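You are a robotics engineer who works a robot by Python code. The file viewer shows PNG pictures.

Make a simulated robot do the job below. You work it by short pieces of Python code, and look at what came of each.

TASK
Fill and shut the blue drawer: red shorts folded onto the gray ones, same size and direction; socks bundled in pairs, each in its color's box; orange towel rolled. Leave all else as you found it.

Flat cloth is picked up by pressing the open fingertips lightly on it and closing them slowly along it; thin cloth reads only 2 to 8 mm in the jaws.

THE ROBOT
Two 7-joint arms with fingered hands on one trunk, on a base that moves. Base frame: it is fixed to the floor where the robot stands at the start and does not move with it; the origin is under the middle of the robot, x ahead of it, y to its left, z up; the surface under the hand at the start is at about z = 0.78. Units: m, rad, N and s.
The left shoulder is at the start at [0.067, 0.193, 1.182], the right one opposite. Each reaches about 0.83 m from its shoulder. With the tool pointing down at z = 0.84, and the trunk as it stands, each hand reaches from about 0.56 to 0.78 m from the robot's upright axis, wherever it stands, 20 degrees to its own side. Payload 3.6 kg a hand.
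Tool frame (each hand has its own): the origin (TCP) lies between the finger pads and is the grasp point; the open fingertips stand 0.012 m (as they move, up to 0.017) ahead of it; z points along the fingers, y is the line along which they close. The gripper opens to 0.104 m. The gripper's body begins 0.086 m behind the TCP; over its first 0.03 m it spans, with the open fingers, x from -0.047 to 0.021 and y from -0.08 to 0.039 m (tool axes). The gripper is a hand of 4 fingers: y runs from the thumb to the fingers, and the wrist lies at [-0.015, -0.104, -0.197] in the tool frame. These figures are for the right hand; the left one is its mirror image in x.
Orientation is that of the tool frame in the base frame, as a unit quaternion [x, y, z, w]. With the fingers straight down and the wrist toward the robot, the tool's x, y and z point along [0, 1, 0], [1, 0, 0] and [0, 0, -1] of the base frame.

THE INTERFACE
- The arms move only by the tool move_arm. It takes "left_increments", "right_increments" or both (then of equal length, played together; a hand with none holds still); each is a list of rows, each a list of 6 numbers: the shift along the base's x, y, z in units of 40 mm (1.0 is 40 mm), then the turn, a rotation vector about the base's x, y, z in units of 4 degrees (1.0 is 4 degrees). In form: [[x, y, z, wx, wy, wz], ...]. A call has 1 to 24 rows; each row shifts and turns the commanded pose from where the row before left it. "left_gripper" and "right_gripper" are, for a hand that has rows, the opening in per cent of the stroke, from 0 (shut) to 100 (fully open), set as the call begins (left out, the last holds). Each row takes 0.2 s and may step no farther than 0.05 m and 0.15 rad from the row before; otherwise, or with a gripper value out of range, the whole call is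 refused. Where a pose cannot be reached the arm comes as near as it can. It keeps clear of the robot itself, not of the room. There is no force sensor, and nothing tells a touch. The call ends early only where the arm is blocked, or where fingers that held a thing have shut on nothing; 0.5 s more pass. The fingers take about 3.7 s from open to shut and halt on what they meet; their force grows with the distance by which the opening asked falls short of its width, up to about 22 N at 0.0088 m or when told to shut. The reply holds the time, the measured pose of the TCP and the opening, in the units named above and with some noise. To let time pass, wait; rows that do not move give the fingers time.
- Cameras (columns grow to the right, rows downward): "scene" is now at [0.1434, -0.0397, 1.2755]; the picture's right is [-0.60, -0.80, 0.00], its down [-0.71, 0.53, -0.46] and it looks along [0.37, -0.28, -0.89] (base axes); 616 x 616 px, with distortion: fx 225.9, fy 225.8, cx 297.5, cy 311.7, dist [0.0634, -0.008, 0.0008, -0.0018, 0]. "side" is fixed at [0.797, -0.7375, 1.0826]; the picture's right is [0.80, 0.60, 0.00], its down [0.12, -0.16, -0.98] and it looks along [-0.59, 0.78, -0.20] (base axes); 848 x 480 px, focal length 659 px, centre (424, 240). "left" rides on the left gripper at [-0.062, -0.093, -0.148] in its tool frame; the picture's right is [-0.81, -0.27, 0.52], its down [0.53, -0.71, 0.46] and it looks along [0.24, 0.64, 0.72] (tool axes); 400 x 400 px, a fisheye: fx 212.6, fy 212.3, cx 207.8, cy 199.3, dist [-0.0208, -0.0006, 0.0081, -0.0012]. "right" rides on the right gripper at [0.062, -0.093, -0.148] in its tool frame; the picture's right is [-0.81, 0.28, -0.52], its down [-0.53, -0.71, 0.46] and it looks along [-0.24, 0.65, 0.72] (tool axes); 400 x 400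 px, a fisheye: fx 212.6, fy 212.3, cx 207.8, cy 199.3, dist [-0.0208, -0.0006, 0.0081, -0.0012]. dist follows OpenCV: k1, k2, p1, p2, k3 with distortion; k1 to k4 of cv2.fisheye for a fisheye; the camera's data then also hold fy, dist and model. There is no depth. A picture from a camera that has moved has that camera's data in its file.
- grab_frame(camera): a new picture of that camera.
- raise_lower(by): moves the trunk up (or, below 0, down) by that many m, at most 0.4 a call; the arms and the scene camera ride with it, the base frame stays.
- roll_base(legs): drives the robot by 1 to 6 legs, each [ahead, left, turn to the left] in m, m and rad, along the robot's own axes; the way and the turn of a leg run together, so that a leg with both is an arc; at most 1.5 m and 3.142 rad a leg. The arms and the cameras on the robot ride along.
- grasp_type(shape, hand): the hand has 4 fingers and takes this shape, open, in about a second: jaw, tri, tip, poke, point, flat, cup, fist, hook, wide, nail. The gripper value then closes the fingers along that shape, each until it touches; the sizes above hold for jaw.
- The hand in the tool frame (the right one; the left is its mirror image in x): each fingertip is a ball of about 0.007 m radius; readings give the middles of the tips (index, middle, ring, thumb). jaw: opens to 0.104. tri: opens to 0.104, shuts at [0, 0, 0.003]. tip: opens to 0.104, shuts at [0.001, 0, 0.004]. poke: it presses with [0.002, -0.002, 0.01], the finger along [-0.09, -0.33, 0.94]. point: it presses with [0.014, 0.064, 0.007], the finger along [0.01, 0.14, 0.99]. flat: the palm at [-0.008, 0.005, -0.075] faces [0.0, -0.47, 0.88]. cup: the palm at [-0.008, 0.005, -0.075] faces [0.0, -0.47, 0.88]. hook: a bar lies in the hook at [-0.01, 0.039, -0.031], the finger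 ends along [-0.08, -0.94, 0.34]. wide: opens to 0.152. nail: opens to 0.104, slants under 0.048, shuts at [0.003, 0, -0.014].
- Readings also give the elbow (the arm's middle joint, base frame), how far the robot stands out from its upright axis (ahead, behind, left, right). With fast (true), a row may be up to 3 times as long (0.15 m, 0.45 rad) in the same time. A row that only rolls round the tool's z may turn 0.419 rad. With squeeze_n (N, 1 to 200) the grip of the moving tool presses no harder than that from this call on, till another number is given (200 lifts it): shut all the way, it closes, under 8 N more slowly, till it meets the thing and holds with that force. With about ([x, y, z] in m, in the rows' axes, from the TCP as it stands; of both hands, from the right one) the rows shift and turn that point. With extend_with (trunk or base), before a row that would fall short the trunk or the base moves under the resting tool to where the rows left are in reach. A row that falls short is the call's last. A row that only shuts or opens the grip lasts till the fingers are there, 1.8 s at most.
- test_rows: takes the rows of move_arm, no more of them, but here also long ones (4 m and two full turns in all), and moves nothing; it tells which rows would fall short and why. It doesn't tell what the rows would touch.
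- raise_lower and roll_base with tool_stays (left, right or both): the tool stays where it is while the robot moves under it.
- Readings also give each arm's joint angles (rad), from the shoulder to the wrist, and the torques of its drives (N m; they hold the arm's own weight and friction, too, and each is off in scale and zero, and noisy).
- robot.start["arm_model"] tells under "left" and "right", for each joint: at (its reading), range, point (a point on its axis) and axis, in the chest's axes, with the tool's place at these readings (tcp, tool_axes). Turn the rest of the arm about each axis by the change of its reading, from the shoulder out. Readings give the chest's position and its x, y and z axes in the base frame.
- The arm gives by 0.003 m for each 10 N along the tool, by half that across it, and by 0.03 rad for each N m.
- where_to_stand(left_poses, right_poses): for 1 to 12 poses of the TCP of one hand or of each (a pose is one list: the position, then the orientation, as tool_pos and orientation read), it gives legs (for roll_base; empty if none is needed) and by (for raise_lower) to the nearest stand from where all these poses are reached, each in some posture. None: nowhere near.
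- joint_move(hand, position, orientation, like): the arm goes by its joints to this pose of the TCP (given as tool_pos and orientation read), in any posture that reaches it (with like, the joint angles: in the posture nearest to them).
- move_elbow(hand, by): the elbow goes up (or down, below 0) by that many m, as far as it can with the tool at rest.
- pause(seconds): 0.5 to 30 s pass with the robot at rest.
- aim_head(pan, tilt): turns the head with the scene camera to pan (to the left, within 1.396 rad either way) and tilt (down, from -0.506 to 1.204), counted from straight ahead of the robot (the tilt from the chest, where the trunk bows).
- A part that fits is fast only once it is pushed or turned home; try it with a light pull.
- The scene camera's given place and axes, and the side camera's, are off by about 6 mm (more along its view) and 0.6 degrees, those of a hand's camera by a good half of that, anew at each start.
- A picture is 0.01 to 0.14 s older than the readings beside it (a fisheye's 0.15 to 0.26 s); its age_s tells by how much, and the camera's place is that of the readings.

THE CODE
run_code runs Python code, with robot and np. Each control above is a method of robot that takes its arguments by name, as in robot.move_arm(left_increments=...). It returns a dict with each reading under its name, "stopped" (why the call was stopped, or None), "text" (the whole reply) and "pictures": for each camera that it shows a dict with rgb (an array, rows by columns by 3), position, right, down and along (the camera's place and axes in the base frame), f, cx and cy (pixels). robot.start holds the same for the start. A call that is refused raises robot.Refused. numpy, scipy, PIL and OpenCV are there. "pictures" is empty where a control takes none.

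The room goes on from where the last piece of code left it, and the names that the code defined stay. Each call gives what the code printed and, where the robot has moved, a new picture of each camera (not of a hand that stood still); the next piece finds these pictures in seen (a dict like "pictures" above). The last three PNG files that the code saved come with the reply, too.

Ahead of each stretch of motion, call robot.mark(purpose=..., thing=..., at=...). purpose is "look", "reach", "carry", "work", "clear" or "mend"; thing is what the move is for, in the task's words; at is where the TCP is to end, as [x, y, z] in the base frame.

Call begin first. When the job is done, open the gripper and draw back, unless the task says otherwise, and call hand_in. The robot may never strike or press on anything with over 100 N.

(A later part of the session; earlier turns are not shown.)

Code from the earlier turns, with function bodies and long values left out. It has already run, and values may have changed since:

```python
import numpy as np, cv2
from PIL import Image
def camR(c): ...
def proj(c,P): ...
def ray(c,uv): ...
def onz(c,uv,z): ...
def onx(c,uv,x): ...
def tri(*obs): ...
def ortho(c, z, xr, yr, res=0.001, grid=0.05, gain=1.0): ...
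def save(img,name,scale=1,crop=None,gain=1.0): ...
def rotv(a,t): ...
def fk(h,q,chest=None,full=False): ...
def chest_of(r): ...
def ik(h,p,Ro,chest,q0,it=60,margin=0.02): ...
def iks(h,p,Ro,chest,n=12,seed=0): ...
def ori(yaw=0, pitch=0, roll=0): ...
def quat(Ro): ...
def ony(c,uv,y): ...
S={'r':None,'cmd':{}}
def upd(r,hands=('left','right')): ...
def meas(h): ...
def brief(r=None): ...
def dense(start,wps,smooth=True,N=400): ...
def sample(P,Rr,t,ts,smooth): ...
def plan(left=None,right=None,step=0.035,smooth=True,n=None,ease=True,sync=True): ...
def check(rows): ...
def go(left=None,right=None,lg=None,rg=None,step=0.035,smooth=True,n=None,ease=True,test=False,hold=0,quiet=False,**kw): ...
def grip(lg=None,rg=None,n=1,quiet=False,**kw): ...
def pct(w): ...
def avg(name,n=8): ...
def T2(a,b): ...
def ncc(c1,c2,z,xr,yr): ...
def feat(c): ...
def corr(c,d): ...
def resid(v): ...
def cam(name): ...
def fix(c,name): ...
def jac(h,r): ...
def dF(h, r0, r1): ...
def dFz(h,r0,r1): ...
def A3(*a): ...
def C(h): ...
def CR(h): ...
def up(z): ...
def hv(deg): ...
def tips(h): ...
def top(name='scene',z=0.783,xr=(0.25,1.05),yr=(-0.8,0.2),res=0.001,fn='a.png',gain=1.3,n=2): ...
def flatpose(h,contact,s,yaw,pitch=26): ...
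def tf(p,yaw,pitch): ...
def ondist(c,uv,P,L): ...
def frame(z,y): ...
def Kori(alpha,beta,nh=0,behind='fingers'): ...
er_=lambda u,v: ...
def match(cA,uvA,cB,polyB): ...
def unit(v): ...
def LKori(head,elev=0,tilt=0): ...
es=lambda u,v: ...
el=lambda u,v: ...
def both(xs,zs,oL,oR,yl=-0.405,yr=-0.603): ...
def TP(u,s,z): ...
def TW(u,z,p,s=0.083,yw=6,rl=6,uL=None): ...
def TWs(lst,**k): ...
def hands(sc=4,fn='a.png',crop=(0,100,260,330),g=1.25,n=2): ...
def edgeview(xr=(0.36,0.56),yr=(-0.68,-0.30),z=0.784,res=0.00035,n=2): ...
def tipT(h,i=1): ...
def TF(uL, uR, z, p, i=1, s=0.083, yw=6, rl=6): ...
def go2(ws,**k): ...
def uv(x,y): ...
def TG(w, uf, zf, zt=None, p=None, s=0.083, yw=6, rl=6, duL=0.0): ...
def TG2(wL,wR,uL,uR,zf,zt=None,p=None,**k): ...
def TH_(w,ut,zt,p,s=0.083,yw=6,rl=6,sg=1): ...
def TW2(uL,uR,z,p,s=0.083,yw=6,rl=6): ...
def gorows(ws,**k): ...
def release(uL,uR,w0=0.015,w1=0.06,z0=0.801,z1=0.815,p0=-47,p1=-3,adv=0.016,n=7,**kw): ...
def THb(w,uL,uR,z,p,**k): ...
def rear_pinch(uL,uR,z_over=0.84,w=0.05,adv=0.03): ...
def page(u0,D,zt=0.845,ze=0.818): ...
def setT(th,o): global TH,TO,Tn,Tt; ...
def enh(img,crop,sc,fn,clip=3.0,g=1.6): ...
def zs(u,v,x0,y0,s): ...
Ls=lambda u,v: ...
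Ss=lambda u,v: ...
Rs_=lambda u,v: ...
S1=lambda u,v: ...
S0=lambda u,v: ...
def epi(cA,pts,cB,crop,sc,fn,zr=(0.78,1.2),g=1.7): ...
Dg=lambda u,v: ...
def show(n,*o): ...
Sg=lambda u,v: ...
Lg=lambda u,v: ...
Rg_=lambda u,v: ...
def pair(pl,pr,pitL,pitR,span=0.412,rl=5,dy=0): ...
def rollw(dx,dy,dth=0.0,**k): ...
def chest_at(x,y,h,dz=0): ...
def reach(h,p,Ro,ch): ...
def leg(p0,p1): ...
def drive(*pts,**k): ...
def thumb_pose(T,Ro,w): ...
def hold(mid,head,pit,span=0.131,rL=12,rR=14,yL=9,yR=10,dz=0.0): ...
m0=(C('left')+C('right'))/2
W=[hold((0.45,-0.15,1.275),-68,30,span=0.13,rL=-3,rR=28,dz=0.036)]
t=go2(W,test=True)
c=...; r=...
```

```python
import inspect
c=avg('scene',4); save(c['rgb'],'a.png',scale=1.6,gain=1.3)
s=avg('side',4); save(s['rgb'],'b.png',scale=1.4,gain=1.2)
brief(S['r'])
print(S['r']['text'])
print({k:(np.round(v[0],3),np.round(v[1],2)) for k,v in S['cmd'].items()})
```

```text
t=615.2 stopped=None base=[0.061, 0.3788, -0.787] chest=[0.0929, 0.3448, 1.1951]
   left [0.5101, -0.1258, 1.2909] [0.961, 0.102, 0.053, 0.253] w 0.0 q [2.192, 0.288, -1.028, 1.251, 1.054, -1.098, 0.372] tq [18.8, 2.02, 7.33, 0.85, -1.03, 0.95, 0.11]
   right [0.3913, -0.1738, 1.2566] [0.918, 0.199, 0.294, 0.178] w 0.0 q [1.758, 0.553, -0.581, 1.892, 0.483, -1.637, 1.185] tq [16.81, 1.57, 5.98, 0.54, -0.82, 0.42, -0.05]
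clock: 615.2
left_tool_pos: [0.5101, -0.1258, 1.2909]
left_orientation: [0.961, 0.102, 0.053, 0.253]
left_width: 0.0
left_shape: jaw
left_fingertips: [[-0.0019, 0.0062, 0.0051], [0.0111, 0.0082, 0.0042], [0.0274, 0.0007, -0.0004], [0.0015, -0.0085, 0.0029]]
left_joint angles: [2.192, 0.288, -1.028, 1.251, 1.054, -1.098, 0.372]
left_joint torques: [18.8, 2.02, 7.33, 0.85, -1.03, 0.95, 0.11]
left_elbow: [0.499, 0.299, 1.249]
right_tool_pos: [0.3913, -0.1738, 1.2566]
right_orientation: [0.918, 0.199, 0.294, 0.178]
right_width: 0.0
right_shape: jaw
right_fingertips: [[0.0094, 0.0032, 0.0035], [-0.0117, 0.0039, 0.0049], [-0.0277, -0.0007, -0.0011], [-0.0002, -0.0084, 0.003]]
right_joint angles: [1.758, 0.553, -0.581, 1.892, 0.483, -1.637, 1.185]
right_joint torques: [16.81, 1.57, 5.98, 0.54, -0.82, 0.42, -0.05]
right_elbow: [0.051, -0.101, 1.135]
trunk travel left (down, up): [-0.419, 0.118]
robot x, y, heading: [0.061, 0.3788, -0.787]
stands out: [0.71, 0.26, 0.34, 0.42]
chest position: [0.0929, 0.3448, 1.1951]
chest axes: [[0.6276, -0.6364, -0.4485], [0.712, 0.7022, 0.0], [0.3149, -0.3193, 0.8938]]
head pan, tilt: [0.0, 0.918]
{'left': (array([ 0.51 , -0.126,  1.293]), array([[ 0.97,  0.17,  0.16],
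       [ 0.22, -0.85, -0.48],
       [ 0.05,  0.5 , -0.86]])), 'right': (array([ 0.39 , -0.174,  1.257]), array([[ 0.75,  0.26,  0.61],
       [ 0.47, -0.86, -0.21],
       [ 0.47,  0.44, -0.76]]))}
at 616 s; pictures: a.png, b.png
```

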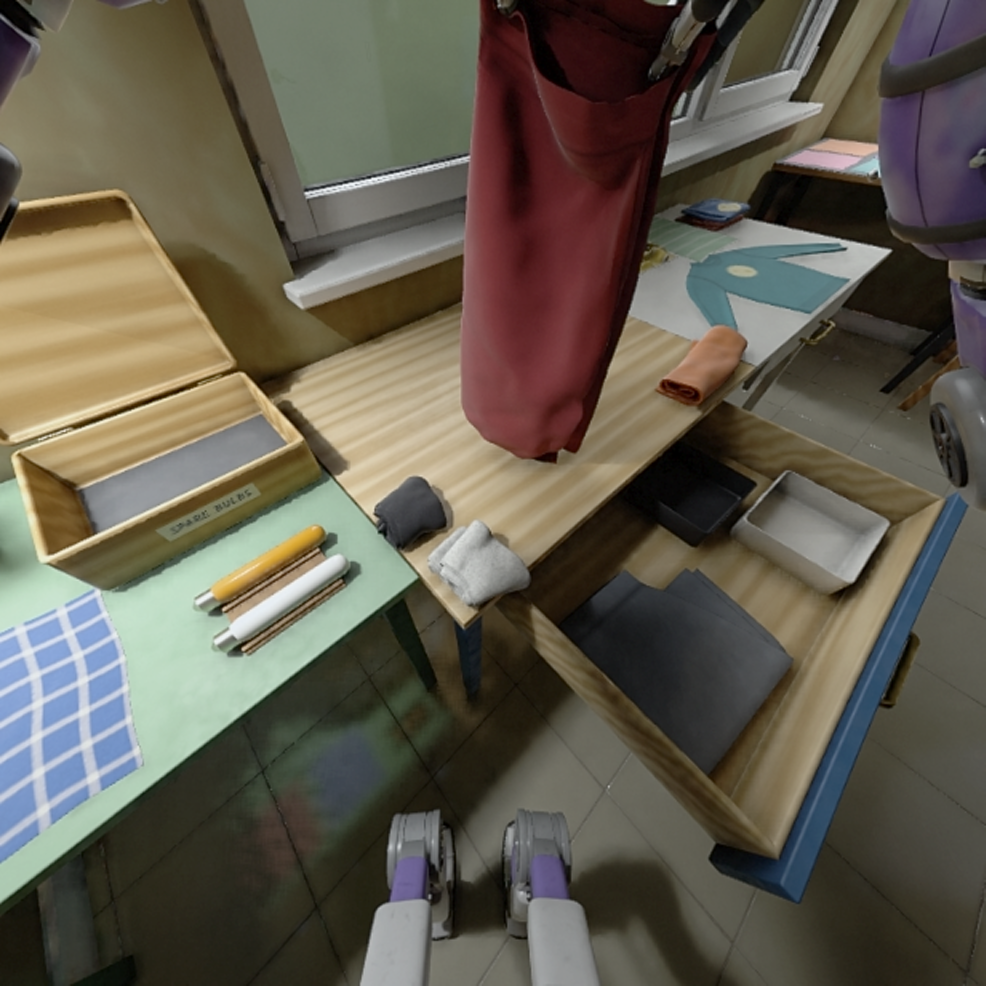

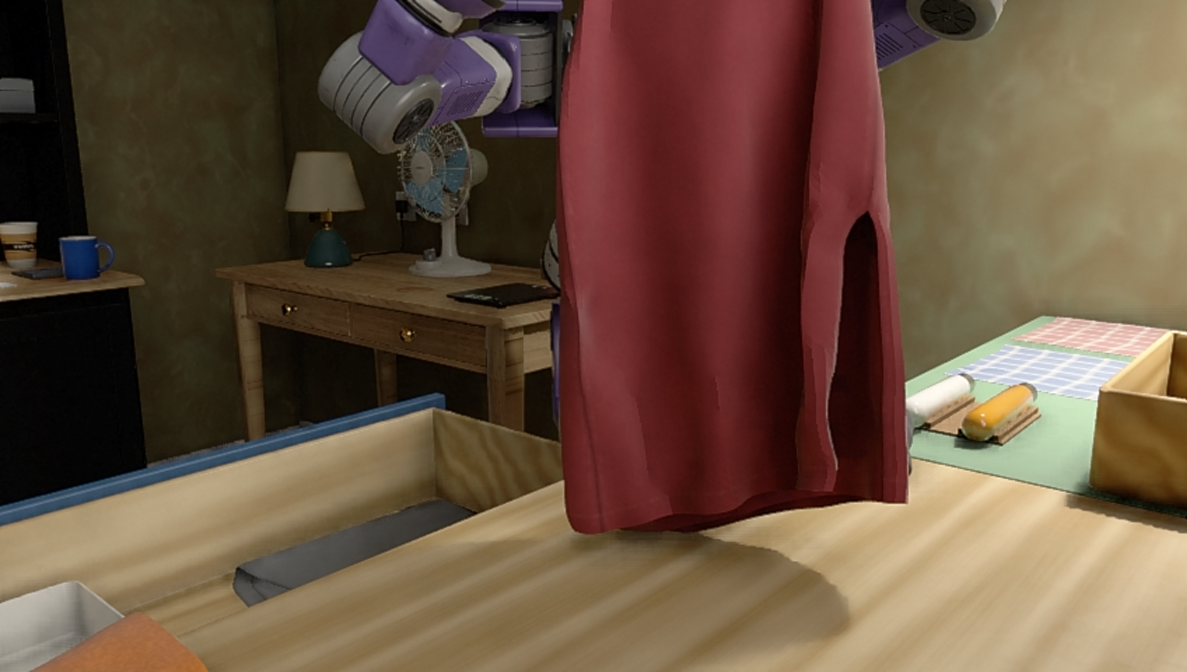

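```python
G0=A3(-0.045,0.046,0); GU=hv(-7.5); GN=hv(82.5)
def GP(u,v,z): return G0+GU*u-GN*v+up(z)
def HG(u,v,z,pit,dz=0.0,rL=-3,rR=28,span=0.13,dh=0): return hold(GP(u,v,z),-7.5+dh,pit,span=span,rL=rL,rR=rR,dz=dz)
keys=[HG(0.19,0.15,1.12,15,0.036),HG(0.17,0.15,1.06,10,0.036),HG(0.08,0.14,0.99,0,0.02),HG(0.0,0.13,0.91,-10,0.01),HG(0.14,0.11,0.86,-20),HG(0.22,0.10,0.77,-15),HG(0.25,0.095,0.665,-12)]
for (bx,by,dz) in [(-0.43,-0.08,0),(-0.43,-0.02,0),(-0.43,-0.08,-0.08),(-0.45,-0.08,-0.08),(-0.45,-0.02,-0.08),(-0.45,-0.12,-0.08)]:
    ch=chest_at(bx,by,np.radians(-7.5),dz)
    print(bx,by,dz)
    for k in keys:
        a=reach('left',k[0][0],k[0][1],ch); b=reach('right',k[1][0],k[1][1],ch)
        print('   L',a[0],a[2],a[1],' R',b[0],b[2],b[1])
```

```text
-0.43 -0.08 0
   L 0.0001 0.44 [ 2.    0.71 -1.13  2.03  0.9  -1.56  1.  ]  R 0.0001 0.47 [ 1.43  0.53 -0.6   2.04  0.78 -1.44  1.03]
   L 0.0 0.41 [ 1.9   0.73 -1.17  2.1   0.87 -1.56  1.06]  R 0.0 0.44 [ 1.3   0.57 -0.62  2.08  0.79 -1.38  1.  ]
   L 0.0 0.16 [ 1.77  0.82 -1.23  2.35  0.9  -1.66  1.22]  R 0.0002 0.23 [ 1.11  0.62 -0.63  2.29  0.82 -1.46  1.07]
   L 0.0001 0.02 [ 1.59  0.87 -1.36  2.49  0.82 -1.67  1.34]  R 0.0001 0.13 [ 0.89  0.66 -0.71  2.38  0.77 -1.43  1.07]
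   L 0.0 0.57 [ 1.61  0.7  -1.34  1.77  0.99 -1.43  0.88]  R 0.0 0.66 [ 1.21  0.41 -0.79  1.6   1.02 -1.35  0.67]
   L 0.0001 0.9 [ 1.52  0.54 -1.37  1.3   0.88 -1.11  0.69]  R 0.0 0.64 [ 1.29  0.23 -0.88  1.04  1.05 -1.    0.37]
   L 0.0002 0.71 [ 1.41  0.31 -1.39  0.77  0.89 -0.75  0.5 ]  R 0.0239 0.02 [ 1.42 -0.13 -0.99  0.05  1.62 -0.64 -0.39]
-0.43 -0.02 0
   L 0.0 0.4 [ 2.03  0.52 -1.18  1.93  0.84 -1.61  1.07]  R 0.0002 0.5 [ 1.38  0.66 -0.5   2.02  0.92 -1.37  0.91]
   L 0.0002 0.39 [ 1.94  0.54 -1.23  2.    0.82 -1.62  1.13]  R 0.0 0.46 [ 1.24  0.7  -0.51  2.05  0.93 -1.31  0.88]
   L 0.0 0.27 [ 1.81  0.6  -1.29  2.24  0.86 -1.73  1.31]  R 0.0 0.25 [ 1.02  0.78 -0.48  2.27  0.98 -1.37  0.93]
   L 0.0001 0.13 [ 1.64  0.63 -1.41  2.38  0.81 -1.76  1.45]  R 0.0 0.14 [ 0.78  0.82 -0.52  2.37  0.94 -1.33  0.92]
   L 0.0 0.54 [ 1.64  0.54 -1.37  1.68  0.96 -1.47  0.95]  R 0.0 0.66 [ 1.19  0.52 -0.72  1.6   1.11 -1.35  0.55]
   L 0.0001 0.79 [ 1.55  0.39 -1.4   1.21  0.85 -1.14  0.75]  R 0.0 0.73 [ 1.28  0.33 -0.83  1.02  1.14 -1.02  0.24]
   L 0.0001 0.53 [ 1.44  0.12 -1.4   0.58  0.87 -0.75  0.51]  R 0.0241 0.03 [ 1.42 -0.04 -0.91  0.06  1.63 -0.71 -0.5 ]
-0.43 -0.08 -0.08
   L 0.0 0.36 [ 2.16  0.64 -1.07  1.89  1.04 -1.65  0.91]  R 0.0 0.41 [ 1.64  0.46 -0.55  1.96  0.88 -1.59  1.03]
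   L 0.0001 0.34 [ 2.07  0.68 -1.1   2.    1.03 -1.66  0.99]  R 0.0002 0.44 [ 1.5   0.51 -0.56  2.04  0.9  -1.56  1.03]
   L 0.0001 0.22 [ 1.95  0.78 -1.11  2.3   1.13 -1.77  1.19]  R 0.0 0.23 [ 1.31  0.54 -0.55  2.29  0.97 -1.67  1.13]
   L 0.0037 0.02 [ 1.77  0.84 -1.19  2.49  1.13 -1.8   1.35]  R 0.0 0.07 [ 1.09  0.58 -0.6   2.45  0.96 -1.68  1.17]
   L 0.0 0.42 [ 1.74  0.72 -1.27  1.82  1.12 -1.58  0.88]  R 0.0 0.49 [ 1.32  0.4  -0.72  1.69  1.08 -1.52  0.77]
   L 0.0 0.73 [ 1.63  0.6  -1.32  1.45  0.96 -1.28  0.7 ]  R 0.0001 0.69 [ 1.34  0.29 -0.83  1.24  1.02 -1.18  0.52]
   L 0.0 0.87 [ 1.5   0.47 -1.37  1.11  0.86 -0.97  0.61]  R 0.0 0.53 [ 1.34  0.13 -0.9   0.75  1.13 -0.85  0.21]
-0.45 -0.08 -0.08
   L 0.0 0.4 [ 2.16  0.63 -1.08  1.81  1.02 -1.61  0.86]  R 0.0 0.45 [ 1.66  0.44 -0.57  1.88  0.87 -1.55  0.99]
   L 0.0 0.38 [ 2.06  0.67 -1.11  1.92  1.02 -1.62  0.94]  R 0.0001 0.48 [ 1.52  0.49 -0.58  1.95  0.9  -1.53  0.99]
   L 0.0 0.27 [ 1.94  0.77 -1.12  2.23  1.11 -1.73  1.13]  R 0.0 0.31 [ 1.34  0.53 -0.57  2.21  0.97 -1.64  1.09]
   L 0.0 0.07 [ 1.78  0.85 -1.2   2.44  1.11 -1.76  1.29]  R 0.0002 0.14 [ 1.12  0.56 -0.61  2.37  0.96 -1.66  1.13]
   L 0.0 0.44 [ 1.76  0.69 -1.27  1.73  1.12 -1.56  0.82]  R 0.0002 0.51 [ 1.36  0.37 -0.73  1.59  1.08 -1.5   0.72]
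   L 0.0 0.75 [ 1.65  0.56 -1.31  1.34  0.98 -1.25  0.63]  R 0.0 0.64 [ 1.39  0.24 -0.83  1.11  1.05 -1.16  0.45]
   L 0.0001 0.81 [ 1.52  0.41 -1.35  0.97  0.91 -0.94  0.52]  R 0.0001 0.42 [ 1.43  0.01 -0.86  0.47  1.21 -0.82  0.02]
-0.45 -0.02 -0.08
   L 0.0 0.38 [ 2.19  0.46 -1.12  1.72  0.96 -1.63  0.93]  R 0.0001 0.5 [ 1.62  0.57 -0.49  1.85  0.99 -1.51  0.88]
   L 0.0 0.35 [ 2.09  0.49 -1.16  1.83  0.96 -1.65  1.01]  R 0.0 0.53 [ 1.48  0.62 -0.49  1.93  1.02 -1.48  0.87]
   L 0.0 0.22 [ 1.97  0.57 -1.18  2.13  1.06 -1.79  1.22]  R 0.0 0.33 [ 1.27  0.68 -0.44  2.19  1.1  -1.57  0.97]
   L 0.0 0.17 [ 1.81  0.62 -1.26  2.34  1.07 -1.83  1.4 ]  R 0.0 0.15 [ 1.03  0.73 -0.45  2.36  1.11 -1.57  1.  ]
   L 0.0 0.42 [ 1.78  0.52 -1.3   1.64  1.09 -1.59  0.89]  R 0.0 0.5 [ 1.35  0.48 -0.67  1.58  1.17 -1.5   0.61]
   L 0.0 0.74 [ 1.67  0.4  -1.34  1.25  0.95 -1.27  0.7 ]  R 0.0 0.73 [ 1.39  0.33 -0.78  1.1   1.13 -1.18  0.33]
   L 0.0002 0.64 [ 1.55  0.24 -1.37  0.84  0.88 -0.95  0.56]  R 0.0001 0.4 [ 1.44  0.1  -0.81  0.44  1.28 -0.87 -0.12]
-0.45 -0.12 -0.08
   L 0.0 0.42 [ 2.14  0.74 -1.04  1.86  1.06 -1.59  0.8 ]  R 0.0 0.43 [ 1.68  0.35 -0.63  1.87  0.8  -1.58  1.05]
   L 0.0001 0.41 [ 2.04  0.78 -1.07  1.97  1.06 -1.59  0.88]  R 0.0001 0.45 [ 1.55  0.4  -0.64  1.95  0.82 -1.55  1.05]
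   L 0.0001 0.24 [ 1.92  0.92 -1.08  2.27  1.15 -1.68  1.05]  R 0.0 0.32 [ 1.38  0.42 -0.65  2.2   0.88 -1.68  1.16]
   L 0.0 0.03 [ 1.75  1.02 -1.16  2.49  1.14 -1.68  1.2 ]  R 0.0 0.16 [ 1.17  0.45 -0.72  2.35  0.87 -1.7   1.21]
   L 0.0 0.47 [ 1.74  0.79 -1.24  1.77  1.14 -1.54  0.75]  R 0.0001 0.51 [ 1.38  0.28 -0.78  1.58  1.03 -1.49  0.78]
   L 0.0 0.78 [ 1.63  0.65 -1.29  1.38  1.   -1.23  0.58]  R 0.0 0.56 [ 1.41  0.16 -0.86  1.09  1.   -1.14  0.51]
   L 0.0001 0.9 [ 1.51  0.5  -1.34  1.02  0.94 -0.92  0.46]  R 0.0001 0.32 [ 1.45 -0.08 -0.87  0.39  1.18 -0.78  0.06]
at 616 s; pictures: none, as the robot has not moved
```

```python
robot.mark(purpose='carry',thing='red shorts',at=[0.18,-0.23,1.275])
r=drive((-0.13,0.345,-45),(-0.30,0.175,-45),(-0.45,-0.05,-7.5))
print(r['stopped'])
```

```text
t=623.2 stopped=None base=[-0.4549, -0.0441, -0.137] chest=[-0.4071, -0.0518, 1.1951]
   left [0.2103, -0.1714, 1.2915] [0.877, 0.406, 0.131, 0.223] w 0.0 q [2.192, 0.286, -1.028, 1.25, 1.054, -1.098, 0.372] tq [18.97, 2.06, 7.25, 0.72, -1.02, 0.93, 0.11]
   right [0.1447, -0.2821, 1.2568] [0.805, 0.483, 0.335, 0.074] w 0.0 q [1.759, 0.553, -0.581, 1.894, 0.483, -1.639, 1.185] tq [16.62, 1.5, 5.86, 0.83, -0.83, 0.46, -0.06]
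None
at 623 s; pictures: scene, right, left, side
```

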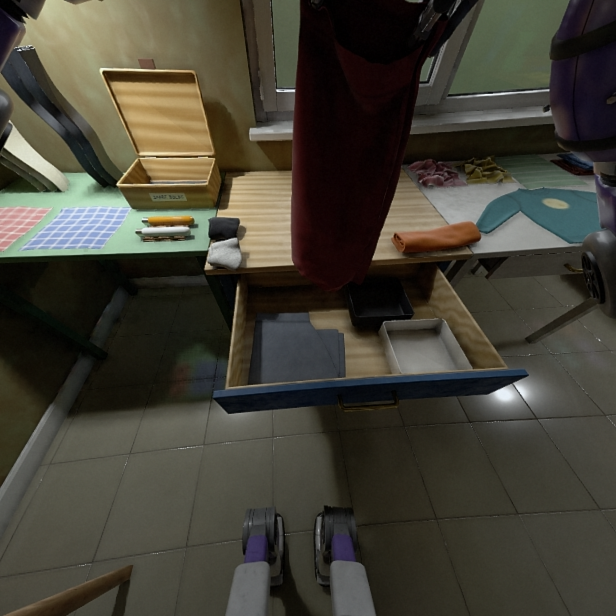

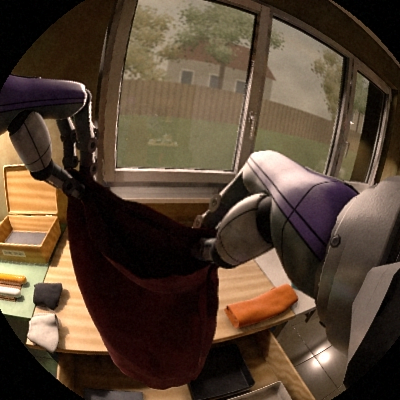

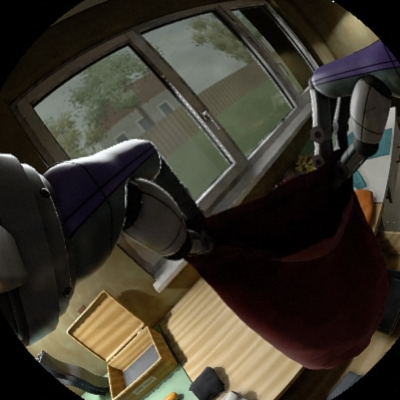

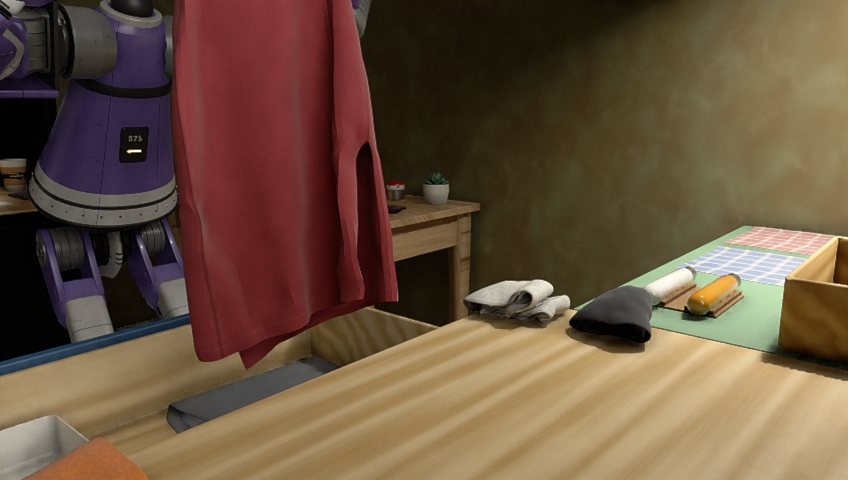

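```python
c=avg('scene',8)
img=ortho(c,0.63,(-0.15,0.4),(-0.4,0.15),0.0006,grid=0.05,gain=2.0)
print(type(img), getattr(img,'shape',None), getattr(img,'size',None))
(img if isinstance(img,Image.Image) else Image.fromarray(img)).save('a.png')
s=avg('side',4); save(s['rgb'],'b.png',scale=1.4,gain=1.2)
enh(c,(220,150,440,420),4,'c.png')
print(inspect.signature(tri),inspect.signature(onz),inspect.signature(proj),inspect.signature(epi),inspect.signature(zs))
```

```text
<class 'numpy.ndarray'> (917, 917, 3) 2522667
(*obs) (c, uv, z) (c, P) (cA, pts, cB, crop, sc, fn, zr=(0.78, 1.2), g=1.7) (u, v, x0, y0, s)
at 625 s; pictures: a.png, b.png, c.png
```

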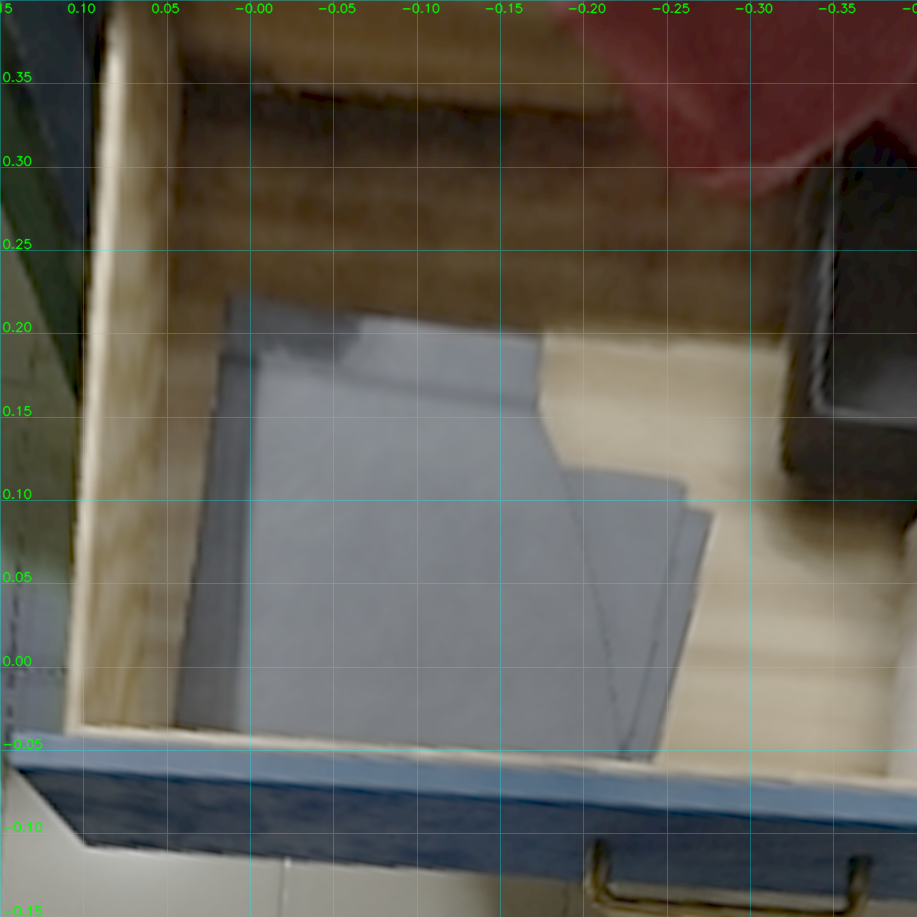

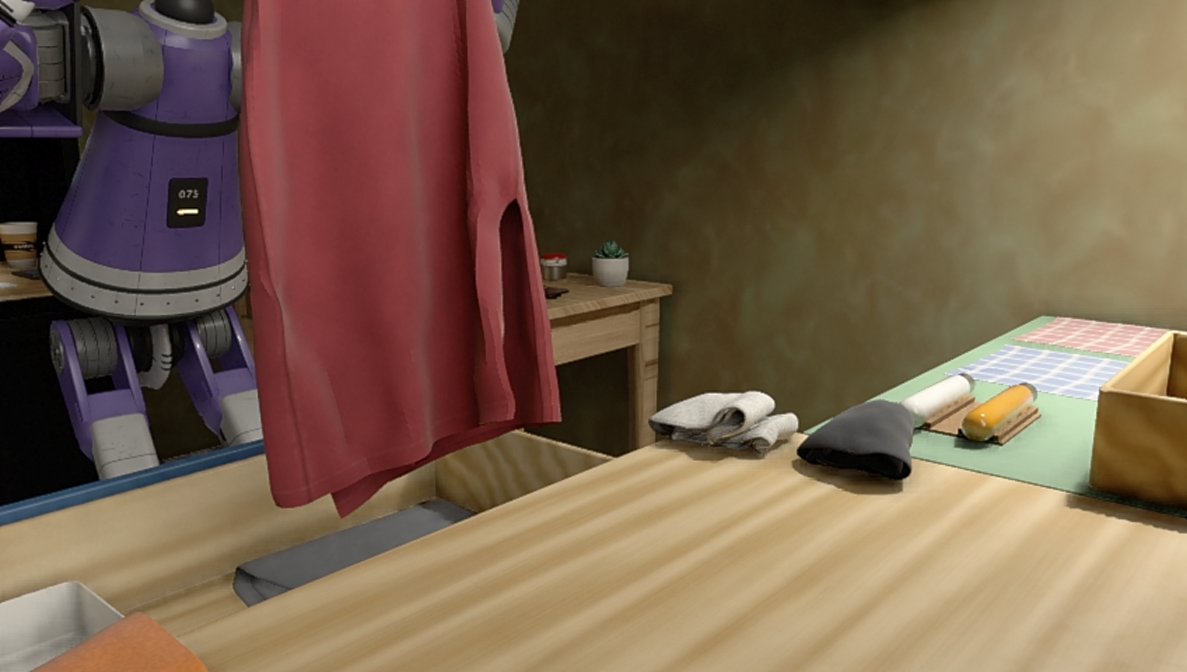

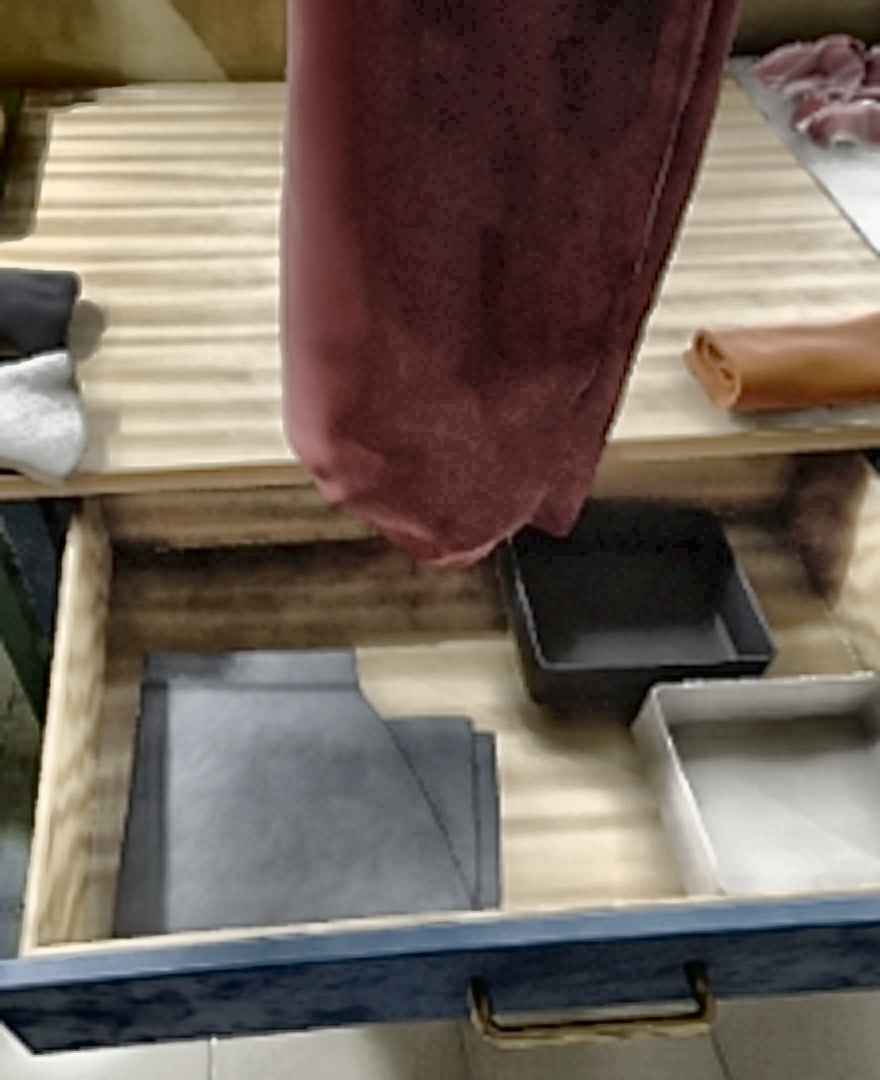

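```python
k0=HG(0.19,0.15,1.115,15,0.036)
robot.mark(purpose='carry',thing='red shorts',at=list(GP(0.19,0.15,1.115)))
r=robot.raise_lower(by=-0.08); upd(r); brief(r)
t=go2([k0],test=True); print(t['text'][:300])
if 'every row' in t['text']:
    r=go2([k0],step=0.02)
    r=robot.pause(seconds=1.0); S['r']=r
    c=avg('scene',4); enh(c,(200,100,420,420),3,'a.png')
    s=avg('side',4); save(s['rgb'],'b.png',scale=2.4,crop=(100,120,500,480),gain=1.2)
```

```text
t=626.7 stopped=None base=[-0.455, -0.0444, -0.137] chest=[-0.3927, -0.0541, 1.1181]
   left [0.2091, -0.172, 1.2128] [0.876, 0.405, 0.131, 0.225] w 0.0 q [2.082, 0.134, -0.618, 1.333, 0.756, -1.351, 0.237] tq [17.87, 0.81, 5.03, 3.74, -0.69, 1.16, 0.22]
   right [0.1442, -0.2818, 1.178] [0.805, 0.483, 0.336, 0.073] w 0.0 q [1.709, 0.29, -0.279, 1.95, 0.244, -1.796, 0.897] tq [17.01, 1.18, 3.21, 2.05, -0.53, 1.11, 0.04]
rows 5 every row is in reach
left fingertips at the last pose, as now bent (base frame): [[0.139, -0.067, 1.129], [0.145, -0.055, 1.131], [0.141, -0.037, 1.134], [0.126, -0.058, 1.127]]
right fingertips at the last pose, as now bent (base frame): [[0.12, -0.183, 1.098], [0.122, -0.201, 1.087], [0.116, -0.217, 1.084], [0.108, -0.192, 1.091]]
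every row is in reach
left fingertips at the last pose, as now bent (base frame): [[0.139, -0.067, 1.129], [0.145, -0.055, 1.131], [0.141, -0.037, 1.134], [0.126, -0.058, 1.127]]
right fingertips at the last pose, as now bent (base frame): [[0.12, -0.183, 1.098], [0.122, -0.201, 1.087], [0.116, -0.2
t=629.1 stopped=None base=[-0.455, -0.0444, -0.137] chest=[-0.3924, -0.0543, 1.118]
   left [0.1325, -0.0639, 1.1308] [0.796, 0.591, 0.098, 0.087] w 0.0 q [2.028, 0.394, -0.778, 1.82, 0.757, -1.852, 0.759] tq [16.9, 1.89, 6.82, 0.9, -1.29, 0.06, -0.02]
   right [0.1154, -0.1913, 1.0957] [0.687, 0.675, 0.256, -0.083] w 0.0 q [1.588, 0.26, -0.25, 1.922, 0.716, -1.765, 0.737] tq [16.39, 1.95, 4.03, 1.84, -0.47, 0.56, -0.15]
at 631 s; pictures: scene, right, left, side, a.png, b.png
```

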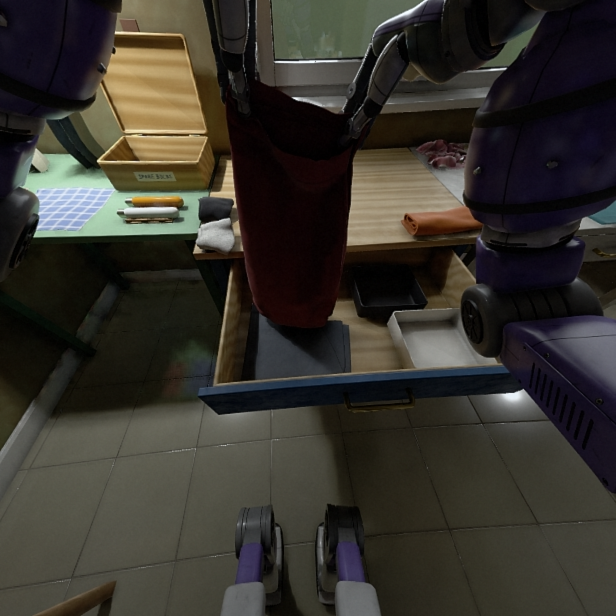

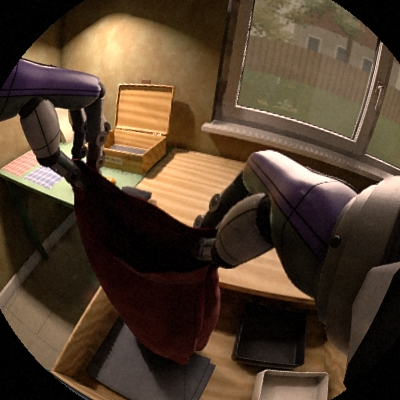

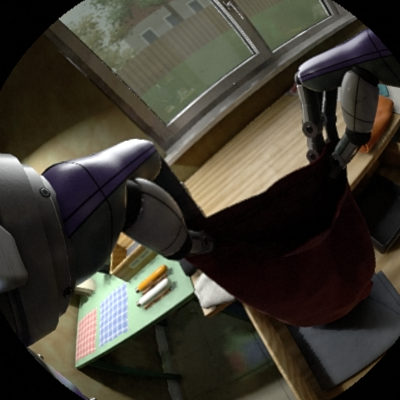

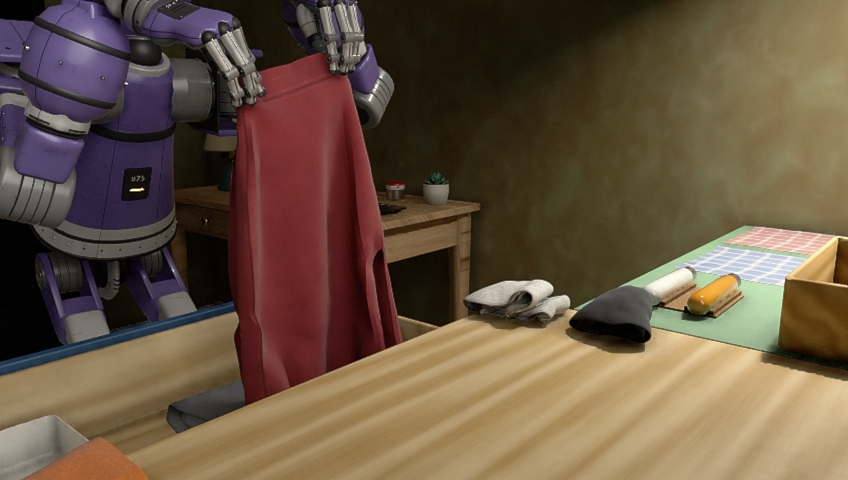

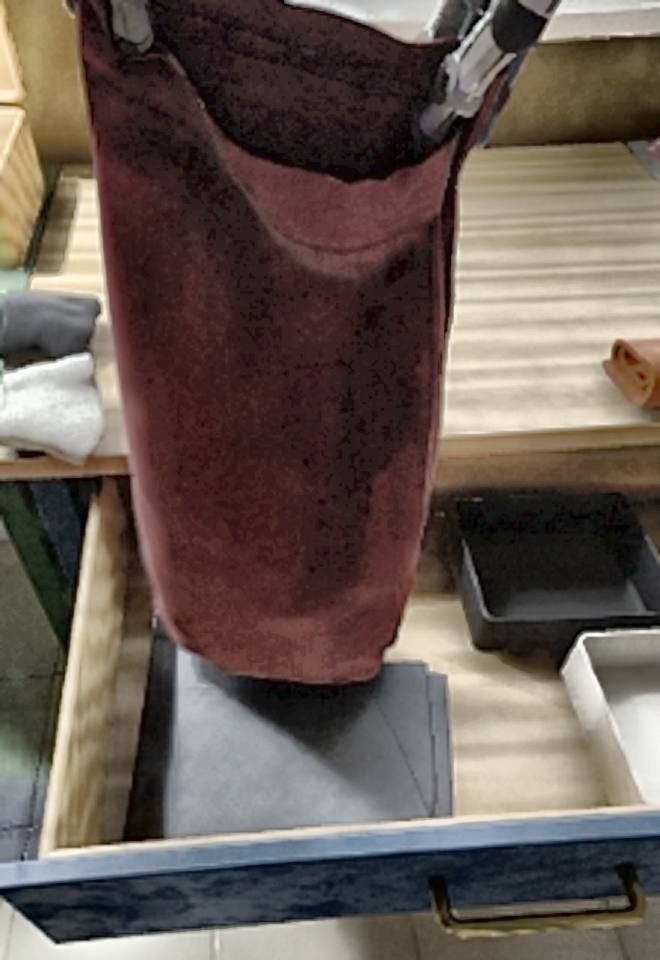

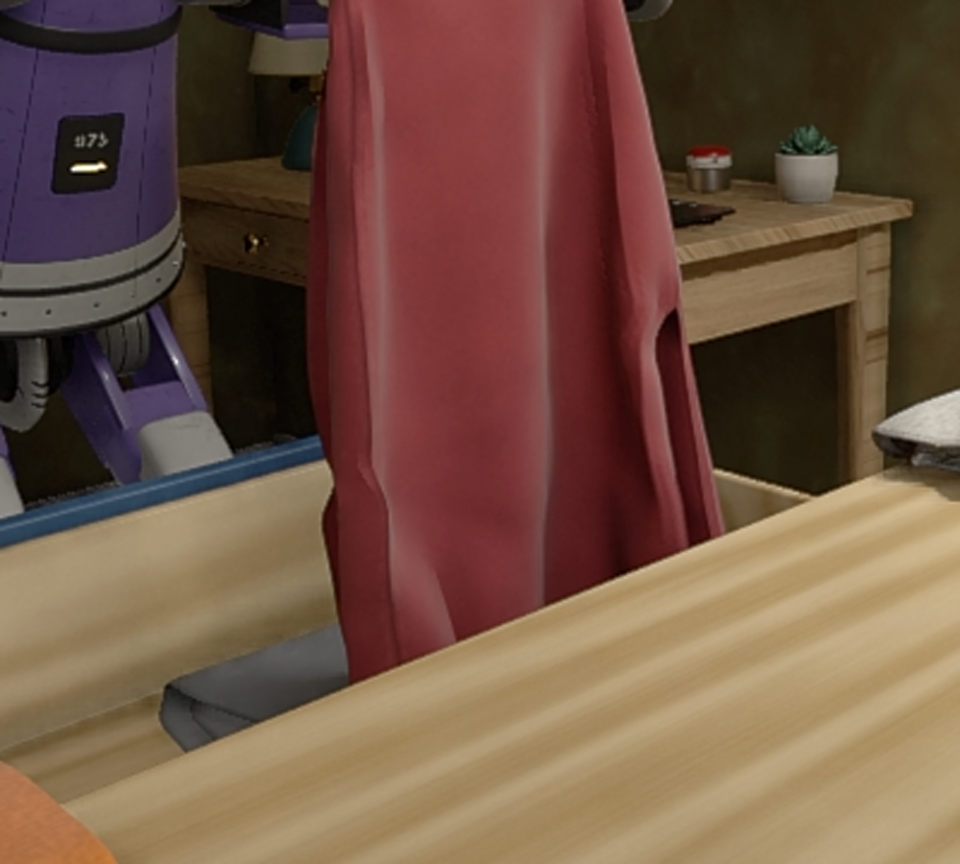

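```python
c=avg('scene',8); cr=avg('right',6); cl=avg('left',6); s=avg('side',4)
enh(c,(230,240,370,380),7,'a.png')
enh(cr,(50,230,250,400),5,'b.png')
enh(cl,(200,200,400,400),5,'c.png')
def guv(P): d=np.array(P)-G0; return np.round([d@GU,-d@GN,P[2]],3)
for uv in [(200+165/3,100+620/3),(200+190/3,100+655/3),(200+250/3,100+675/3),(200+320/3,100+682/3),(200+378/3,100+678/3),(200+398/3,100+640/3)]:
    print(np.round(uv),[guv(onz(c,uv,z)) for z in (0.635,0.66)])
print(c['position'])
```

```text
[255. 307.] [array([0.249, 0.011, 0.635]), array([0.23 , 0.017, 0.66 ])]
[263. 318.] [array([0.203, 0.042, 0.635]), array([0.185, 0.046, 0.66 ])]
[283. 325.] [array([0.177, 0.104, 0.635]), array([0.16 , 0.106, 0.66 ])]
[307. 327.] [array([0.167, 0.175, 0.635]), array([0.151, 0.174, 0.66 ])]
[326. 326.] [array([0.171, 0.234, 0.635]), array([0.154, 0.23 , 0.66 ])]
[333. 313.] [array([0.218, 0.259, 0.635]), array([0.2  , 0.254, 0.66 ])]
[-0.26805391 -0.06958229  1.20937737]
at 633 s; pictures: a.png, b.png, c.png
```

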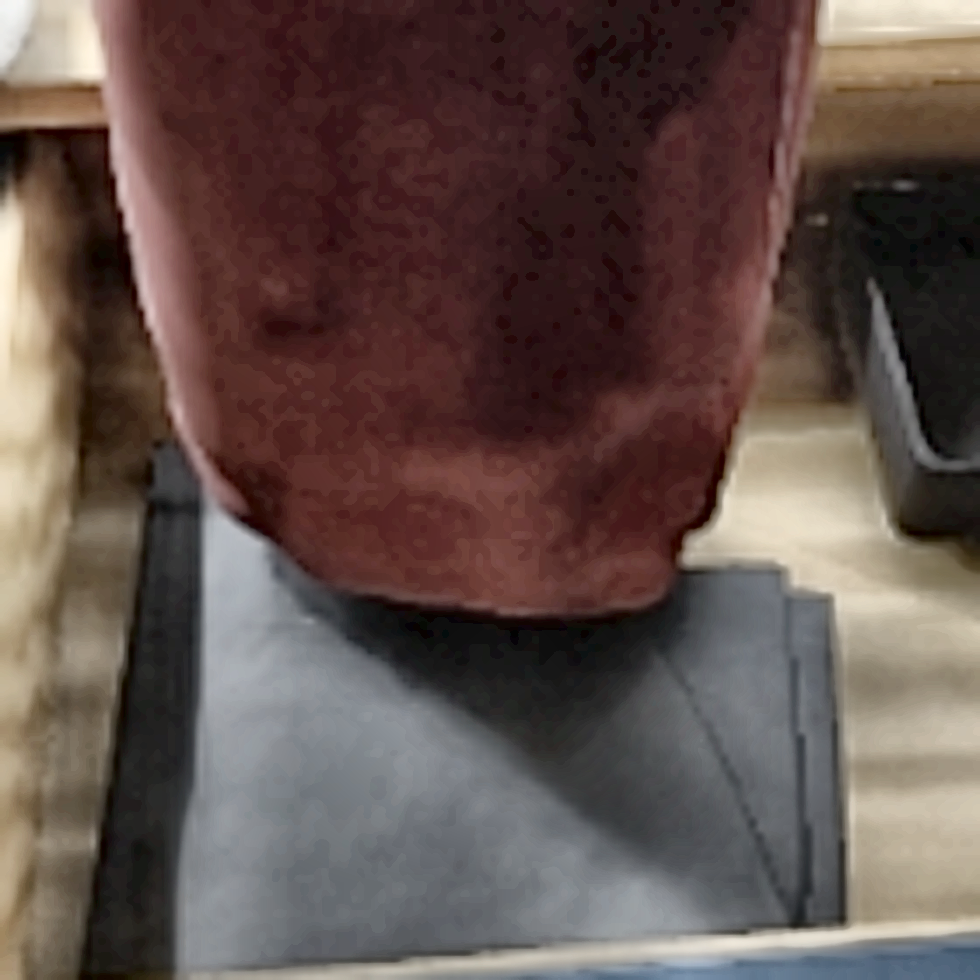

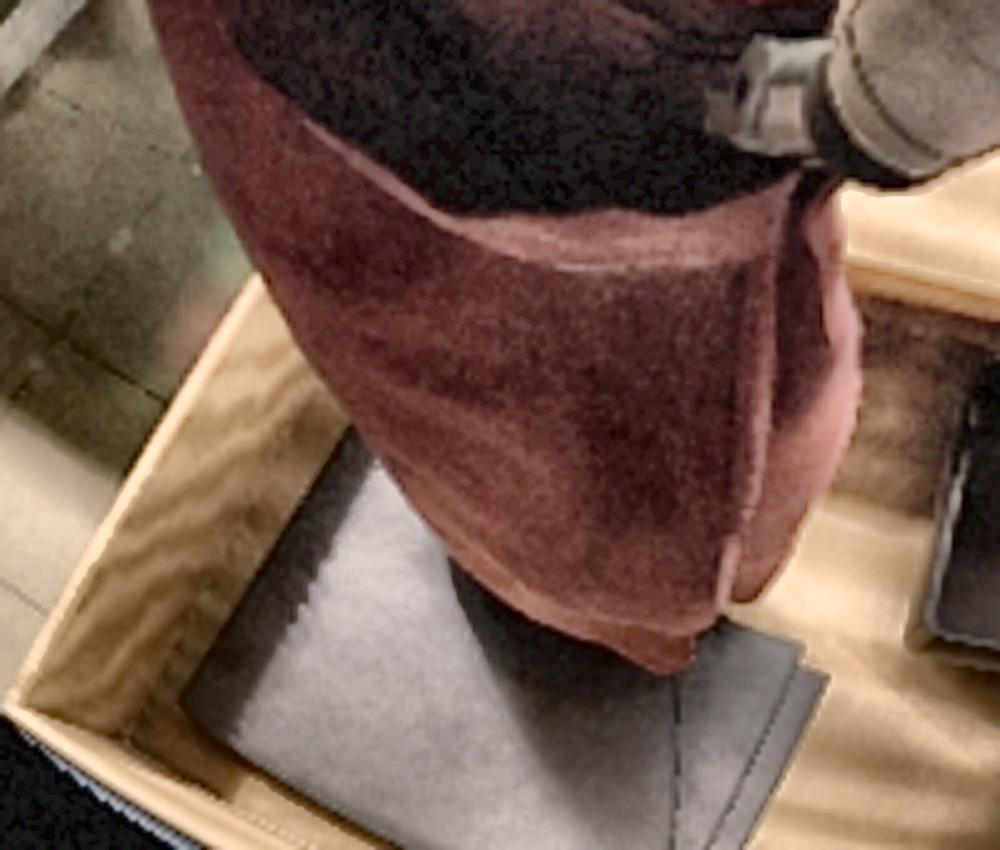

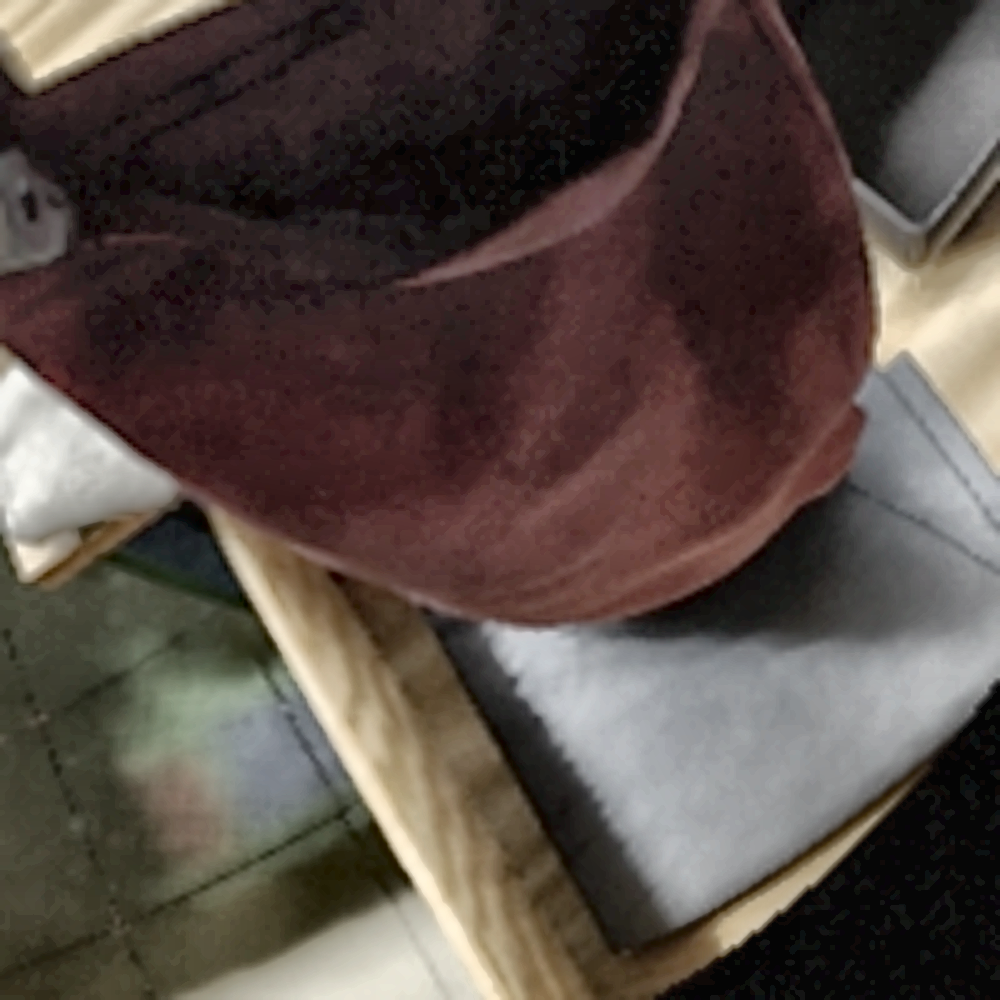

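```python
o=tri((c,(326.5,325.7)),(cr,(186,363.5))); print(o, guv(o[0]) if isinstance(o,tuple) else guv(o))
o=tri((c,(332.5,315)),(cr,(199,350))); print(o, guv(o[0]) if isinstance(o,tuple) else guv(o))
for uv in [(100+348/2.4,120+683/2.4),(100+718/2.4,120+535/2.4),(100+675/2.4,120+310/2.4)]:
    print(uv,[guv(onz(s,uv,z)) for z in (0.66,0.7,0.75,0.8,0.85)])
```

```text
(array([ 0.0767, -0.2023,  0.6641]), [0.0006, 0.0006]) [0.153 0.23  0.664]
(array([ 0.1244, -0.2303,  0.6481]), [0.0041, 0.0041]) [0.204 0.252 0.648]
(245.0, 404.58333333333337) [array([0.143, 0.219, 0.66 ]), array([0.218, 0.262, 0.7  ]), array([0.313, 0.315, 0.75 ]), array([0.407, 0.368, 0.8  ]), array([0.501, 0.421, 0.85 ])]
(399.1666666666667, 342.9166666666667) [array([ 0.121, -0.105,  0.66 ]), array([ 0.199, -0.032,  0.7  ]), array([0.296, 0.06 , 0.75 ]), array([0.393, 0.152, 0.8  ]), array([0.489, 0.243, 0.85 ])]
(381.25, 249.16666666666669) [array([-0.481, -0.605,  0.66 ]), array([-0.346, -0.484,  0.7  ]), array([-0.178, -0.333,  0.75 ]), array([-0.009, -0.182,  0.8  ]), array([ 0.159, -0.031,  0.85 ])]
at 633 s; pictures: none, as the robot has not moved
```

```python
A_=HG(0.225,0.183,1.098,15,0.036,dh=-6)
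A2=HG(0.205,0.182,1.078,12,0.034,dh=-7)
B_=HG(0.15,0.17,1.048,7,0.028,dh=-7)
C_=HG(0.09,0.145,1.0,0,0.018,dh=-5)
robot.mark(purpose='work',thing='red shorts',at=list(GP(0.09,0.145,1.0)))
t=go2([A_,A2,B_,C_],test=True,quiet=True); print(t['text'][:40])
if 'every row' in t['text']:
    r=go2([A_,A2,B_,C_],step=0.014)
    c=avg('scene',6); cr=avg('right',4); cl=avg('left',4)
    enh(c,(210,200,390,400),5,'a.png')
    enh(cr,(30,180,280,400),4,'b.png')
    enh(cl,(160,160,400,400),4,'c.png')
```

```text
rows 7 every row is in reach
left fingertips at the last pose, as now bent (base frame): [[0.045, -0.05, 1.004], [0.051, -0.039, 1.005], [0.05, -0.021, 1.01], [0.032, -0.041, 1.005]]
right fingertips at the last pose, as now bent (base frame): [[0.015, -0.164, 0.991], [0.015, -0.182, 0.98], [0.01, -0.198, 0.979], [0.003, -0.172, 0.988]]
every row is in reach
left fingertips at
t=636.4 stopped=None base=[-0.455, -0.0444, -0.137] chest=[-0.3926, -0.0541, 1.1179]
   left [0.0399, -0.0457, 1.0073] [0.826, 0.563, 0.021, -0.015] w 0.0 q [1.995, 0.632, -1.063, 2.143, 1.07, -1.773, 1.056] tq [13.54, 1.2, 6.9, 0.25, -0.92, -0.34, 0.08]
   right [0.0111, -0.1733, 0.9898] [0.704, 0.669, 0.173, -0.163] w 0.0 q [1.368, 0.529, -0.412, 2.262, 0.946, -1.763, 1.079] tq [14.51, 1.61, 5.08, 1.27, -0.43, 0.29, -0.09]
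at 637 s; pictures: scene, right, left, side, a.png, b.png, c.png
```

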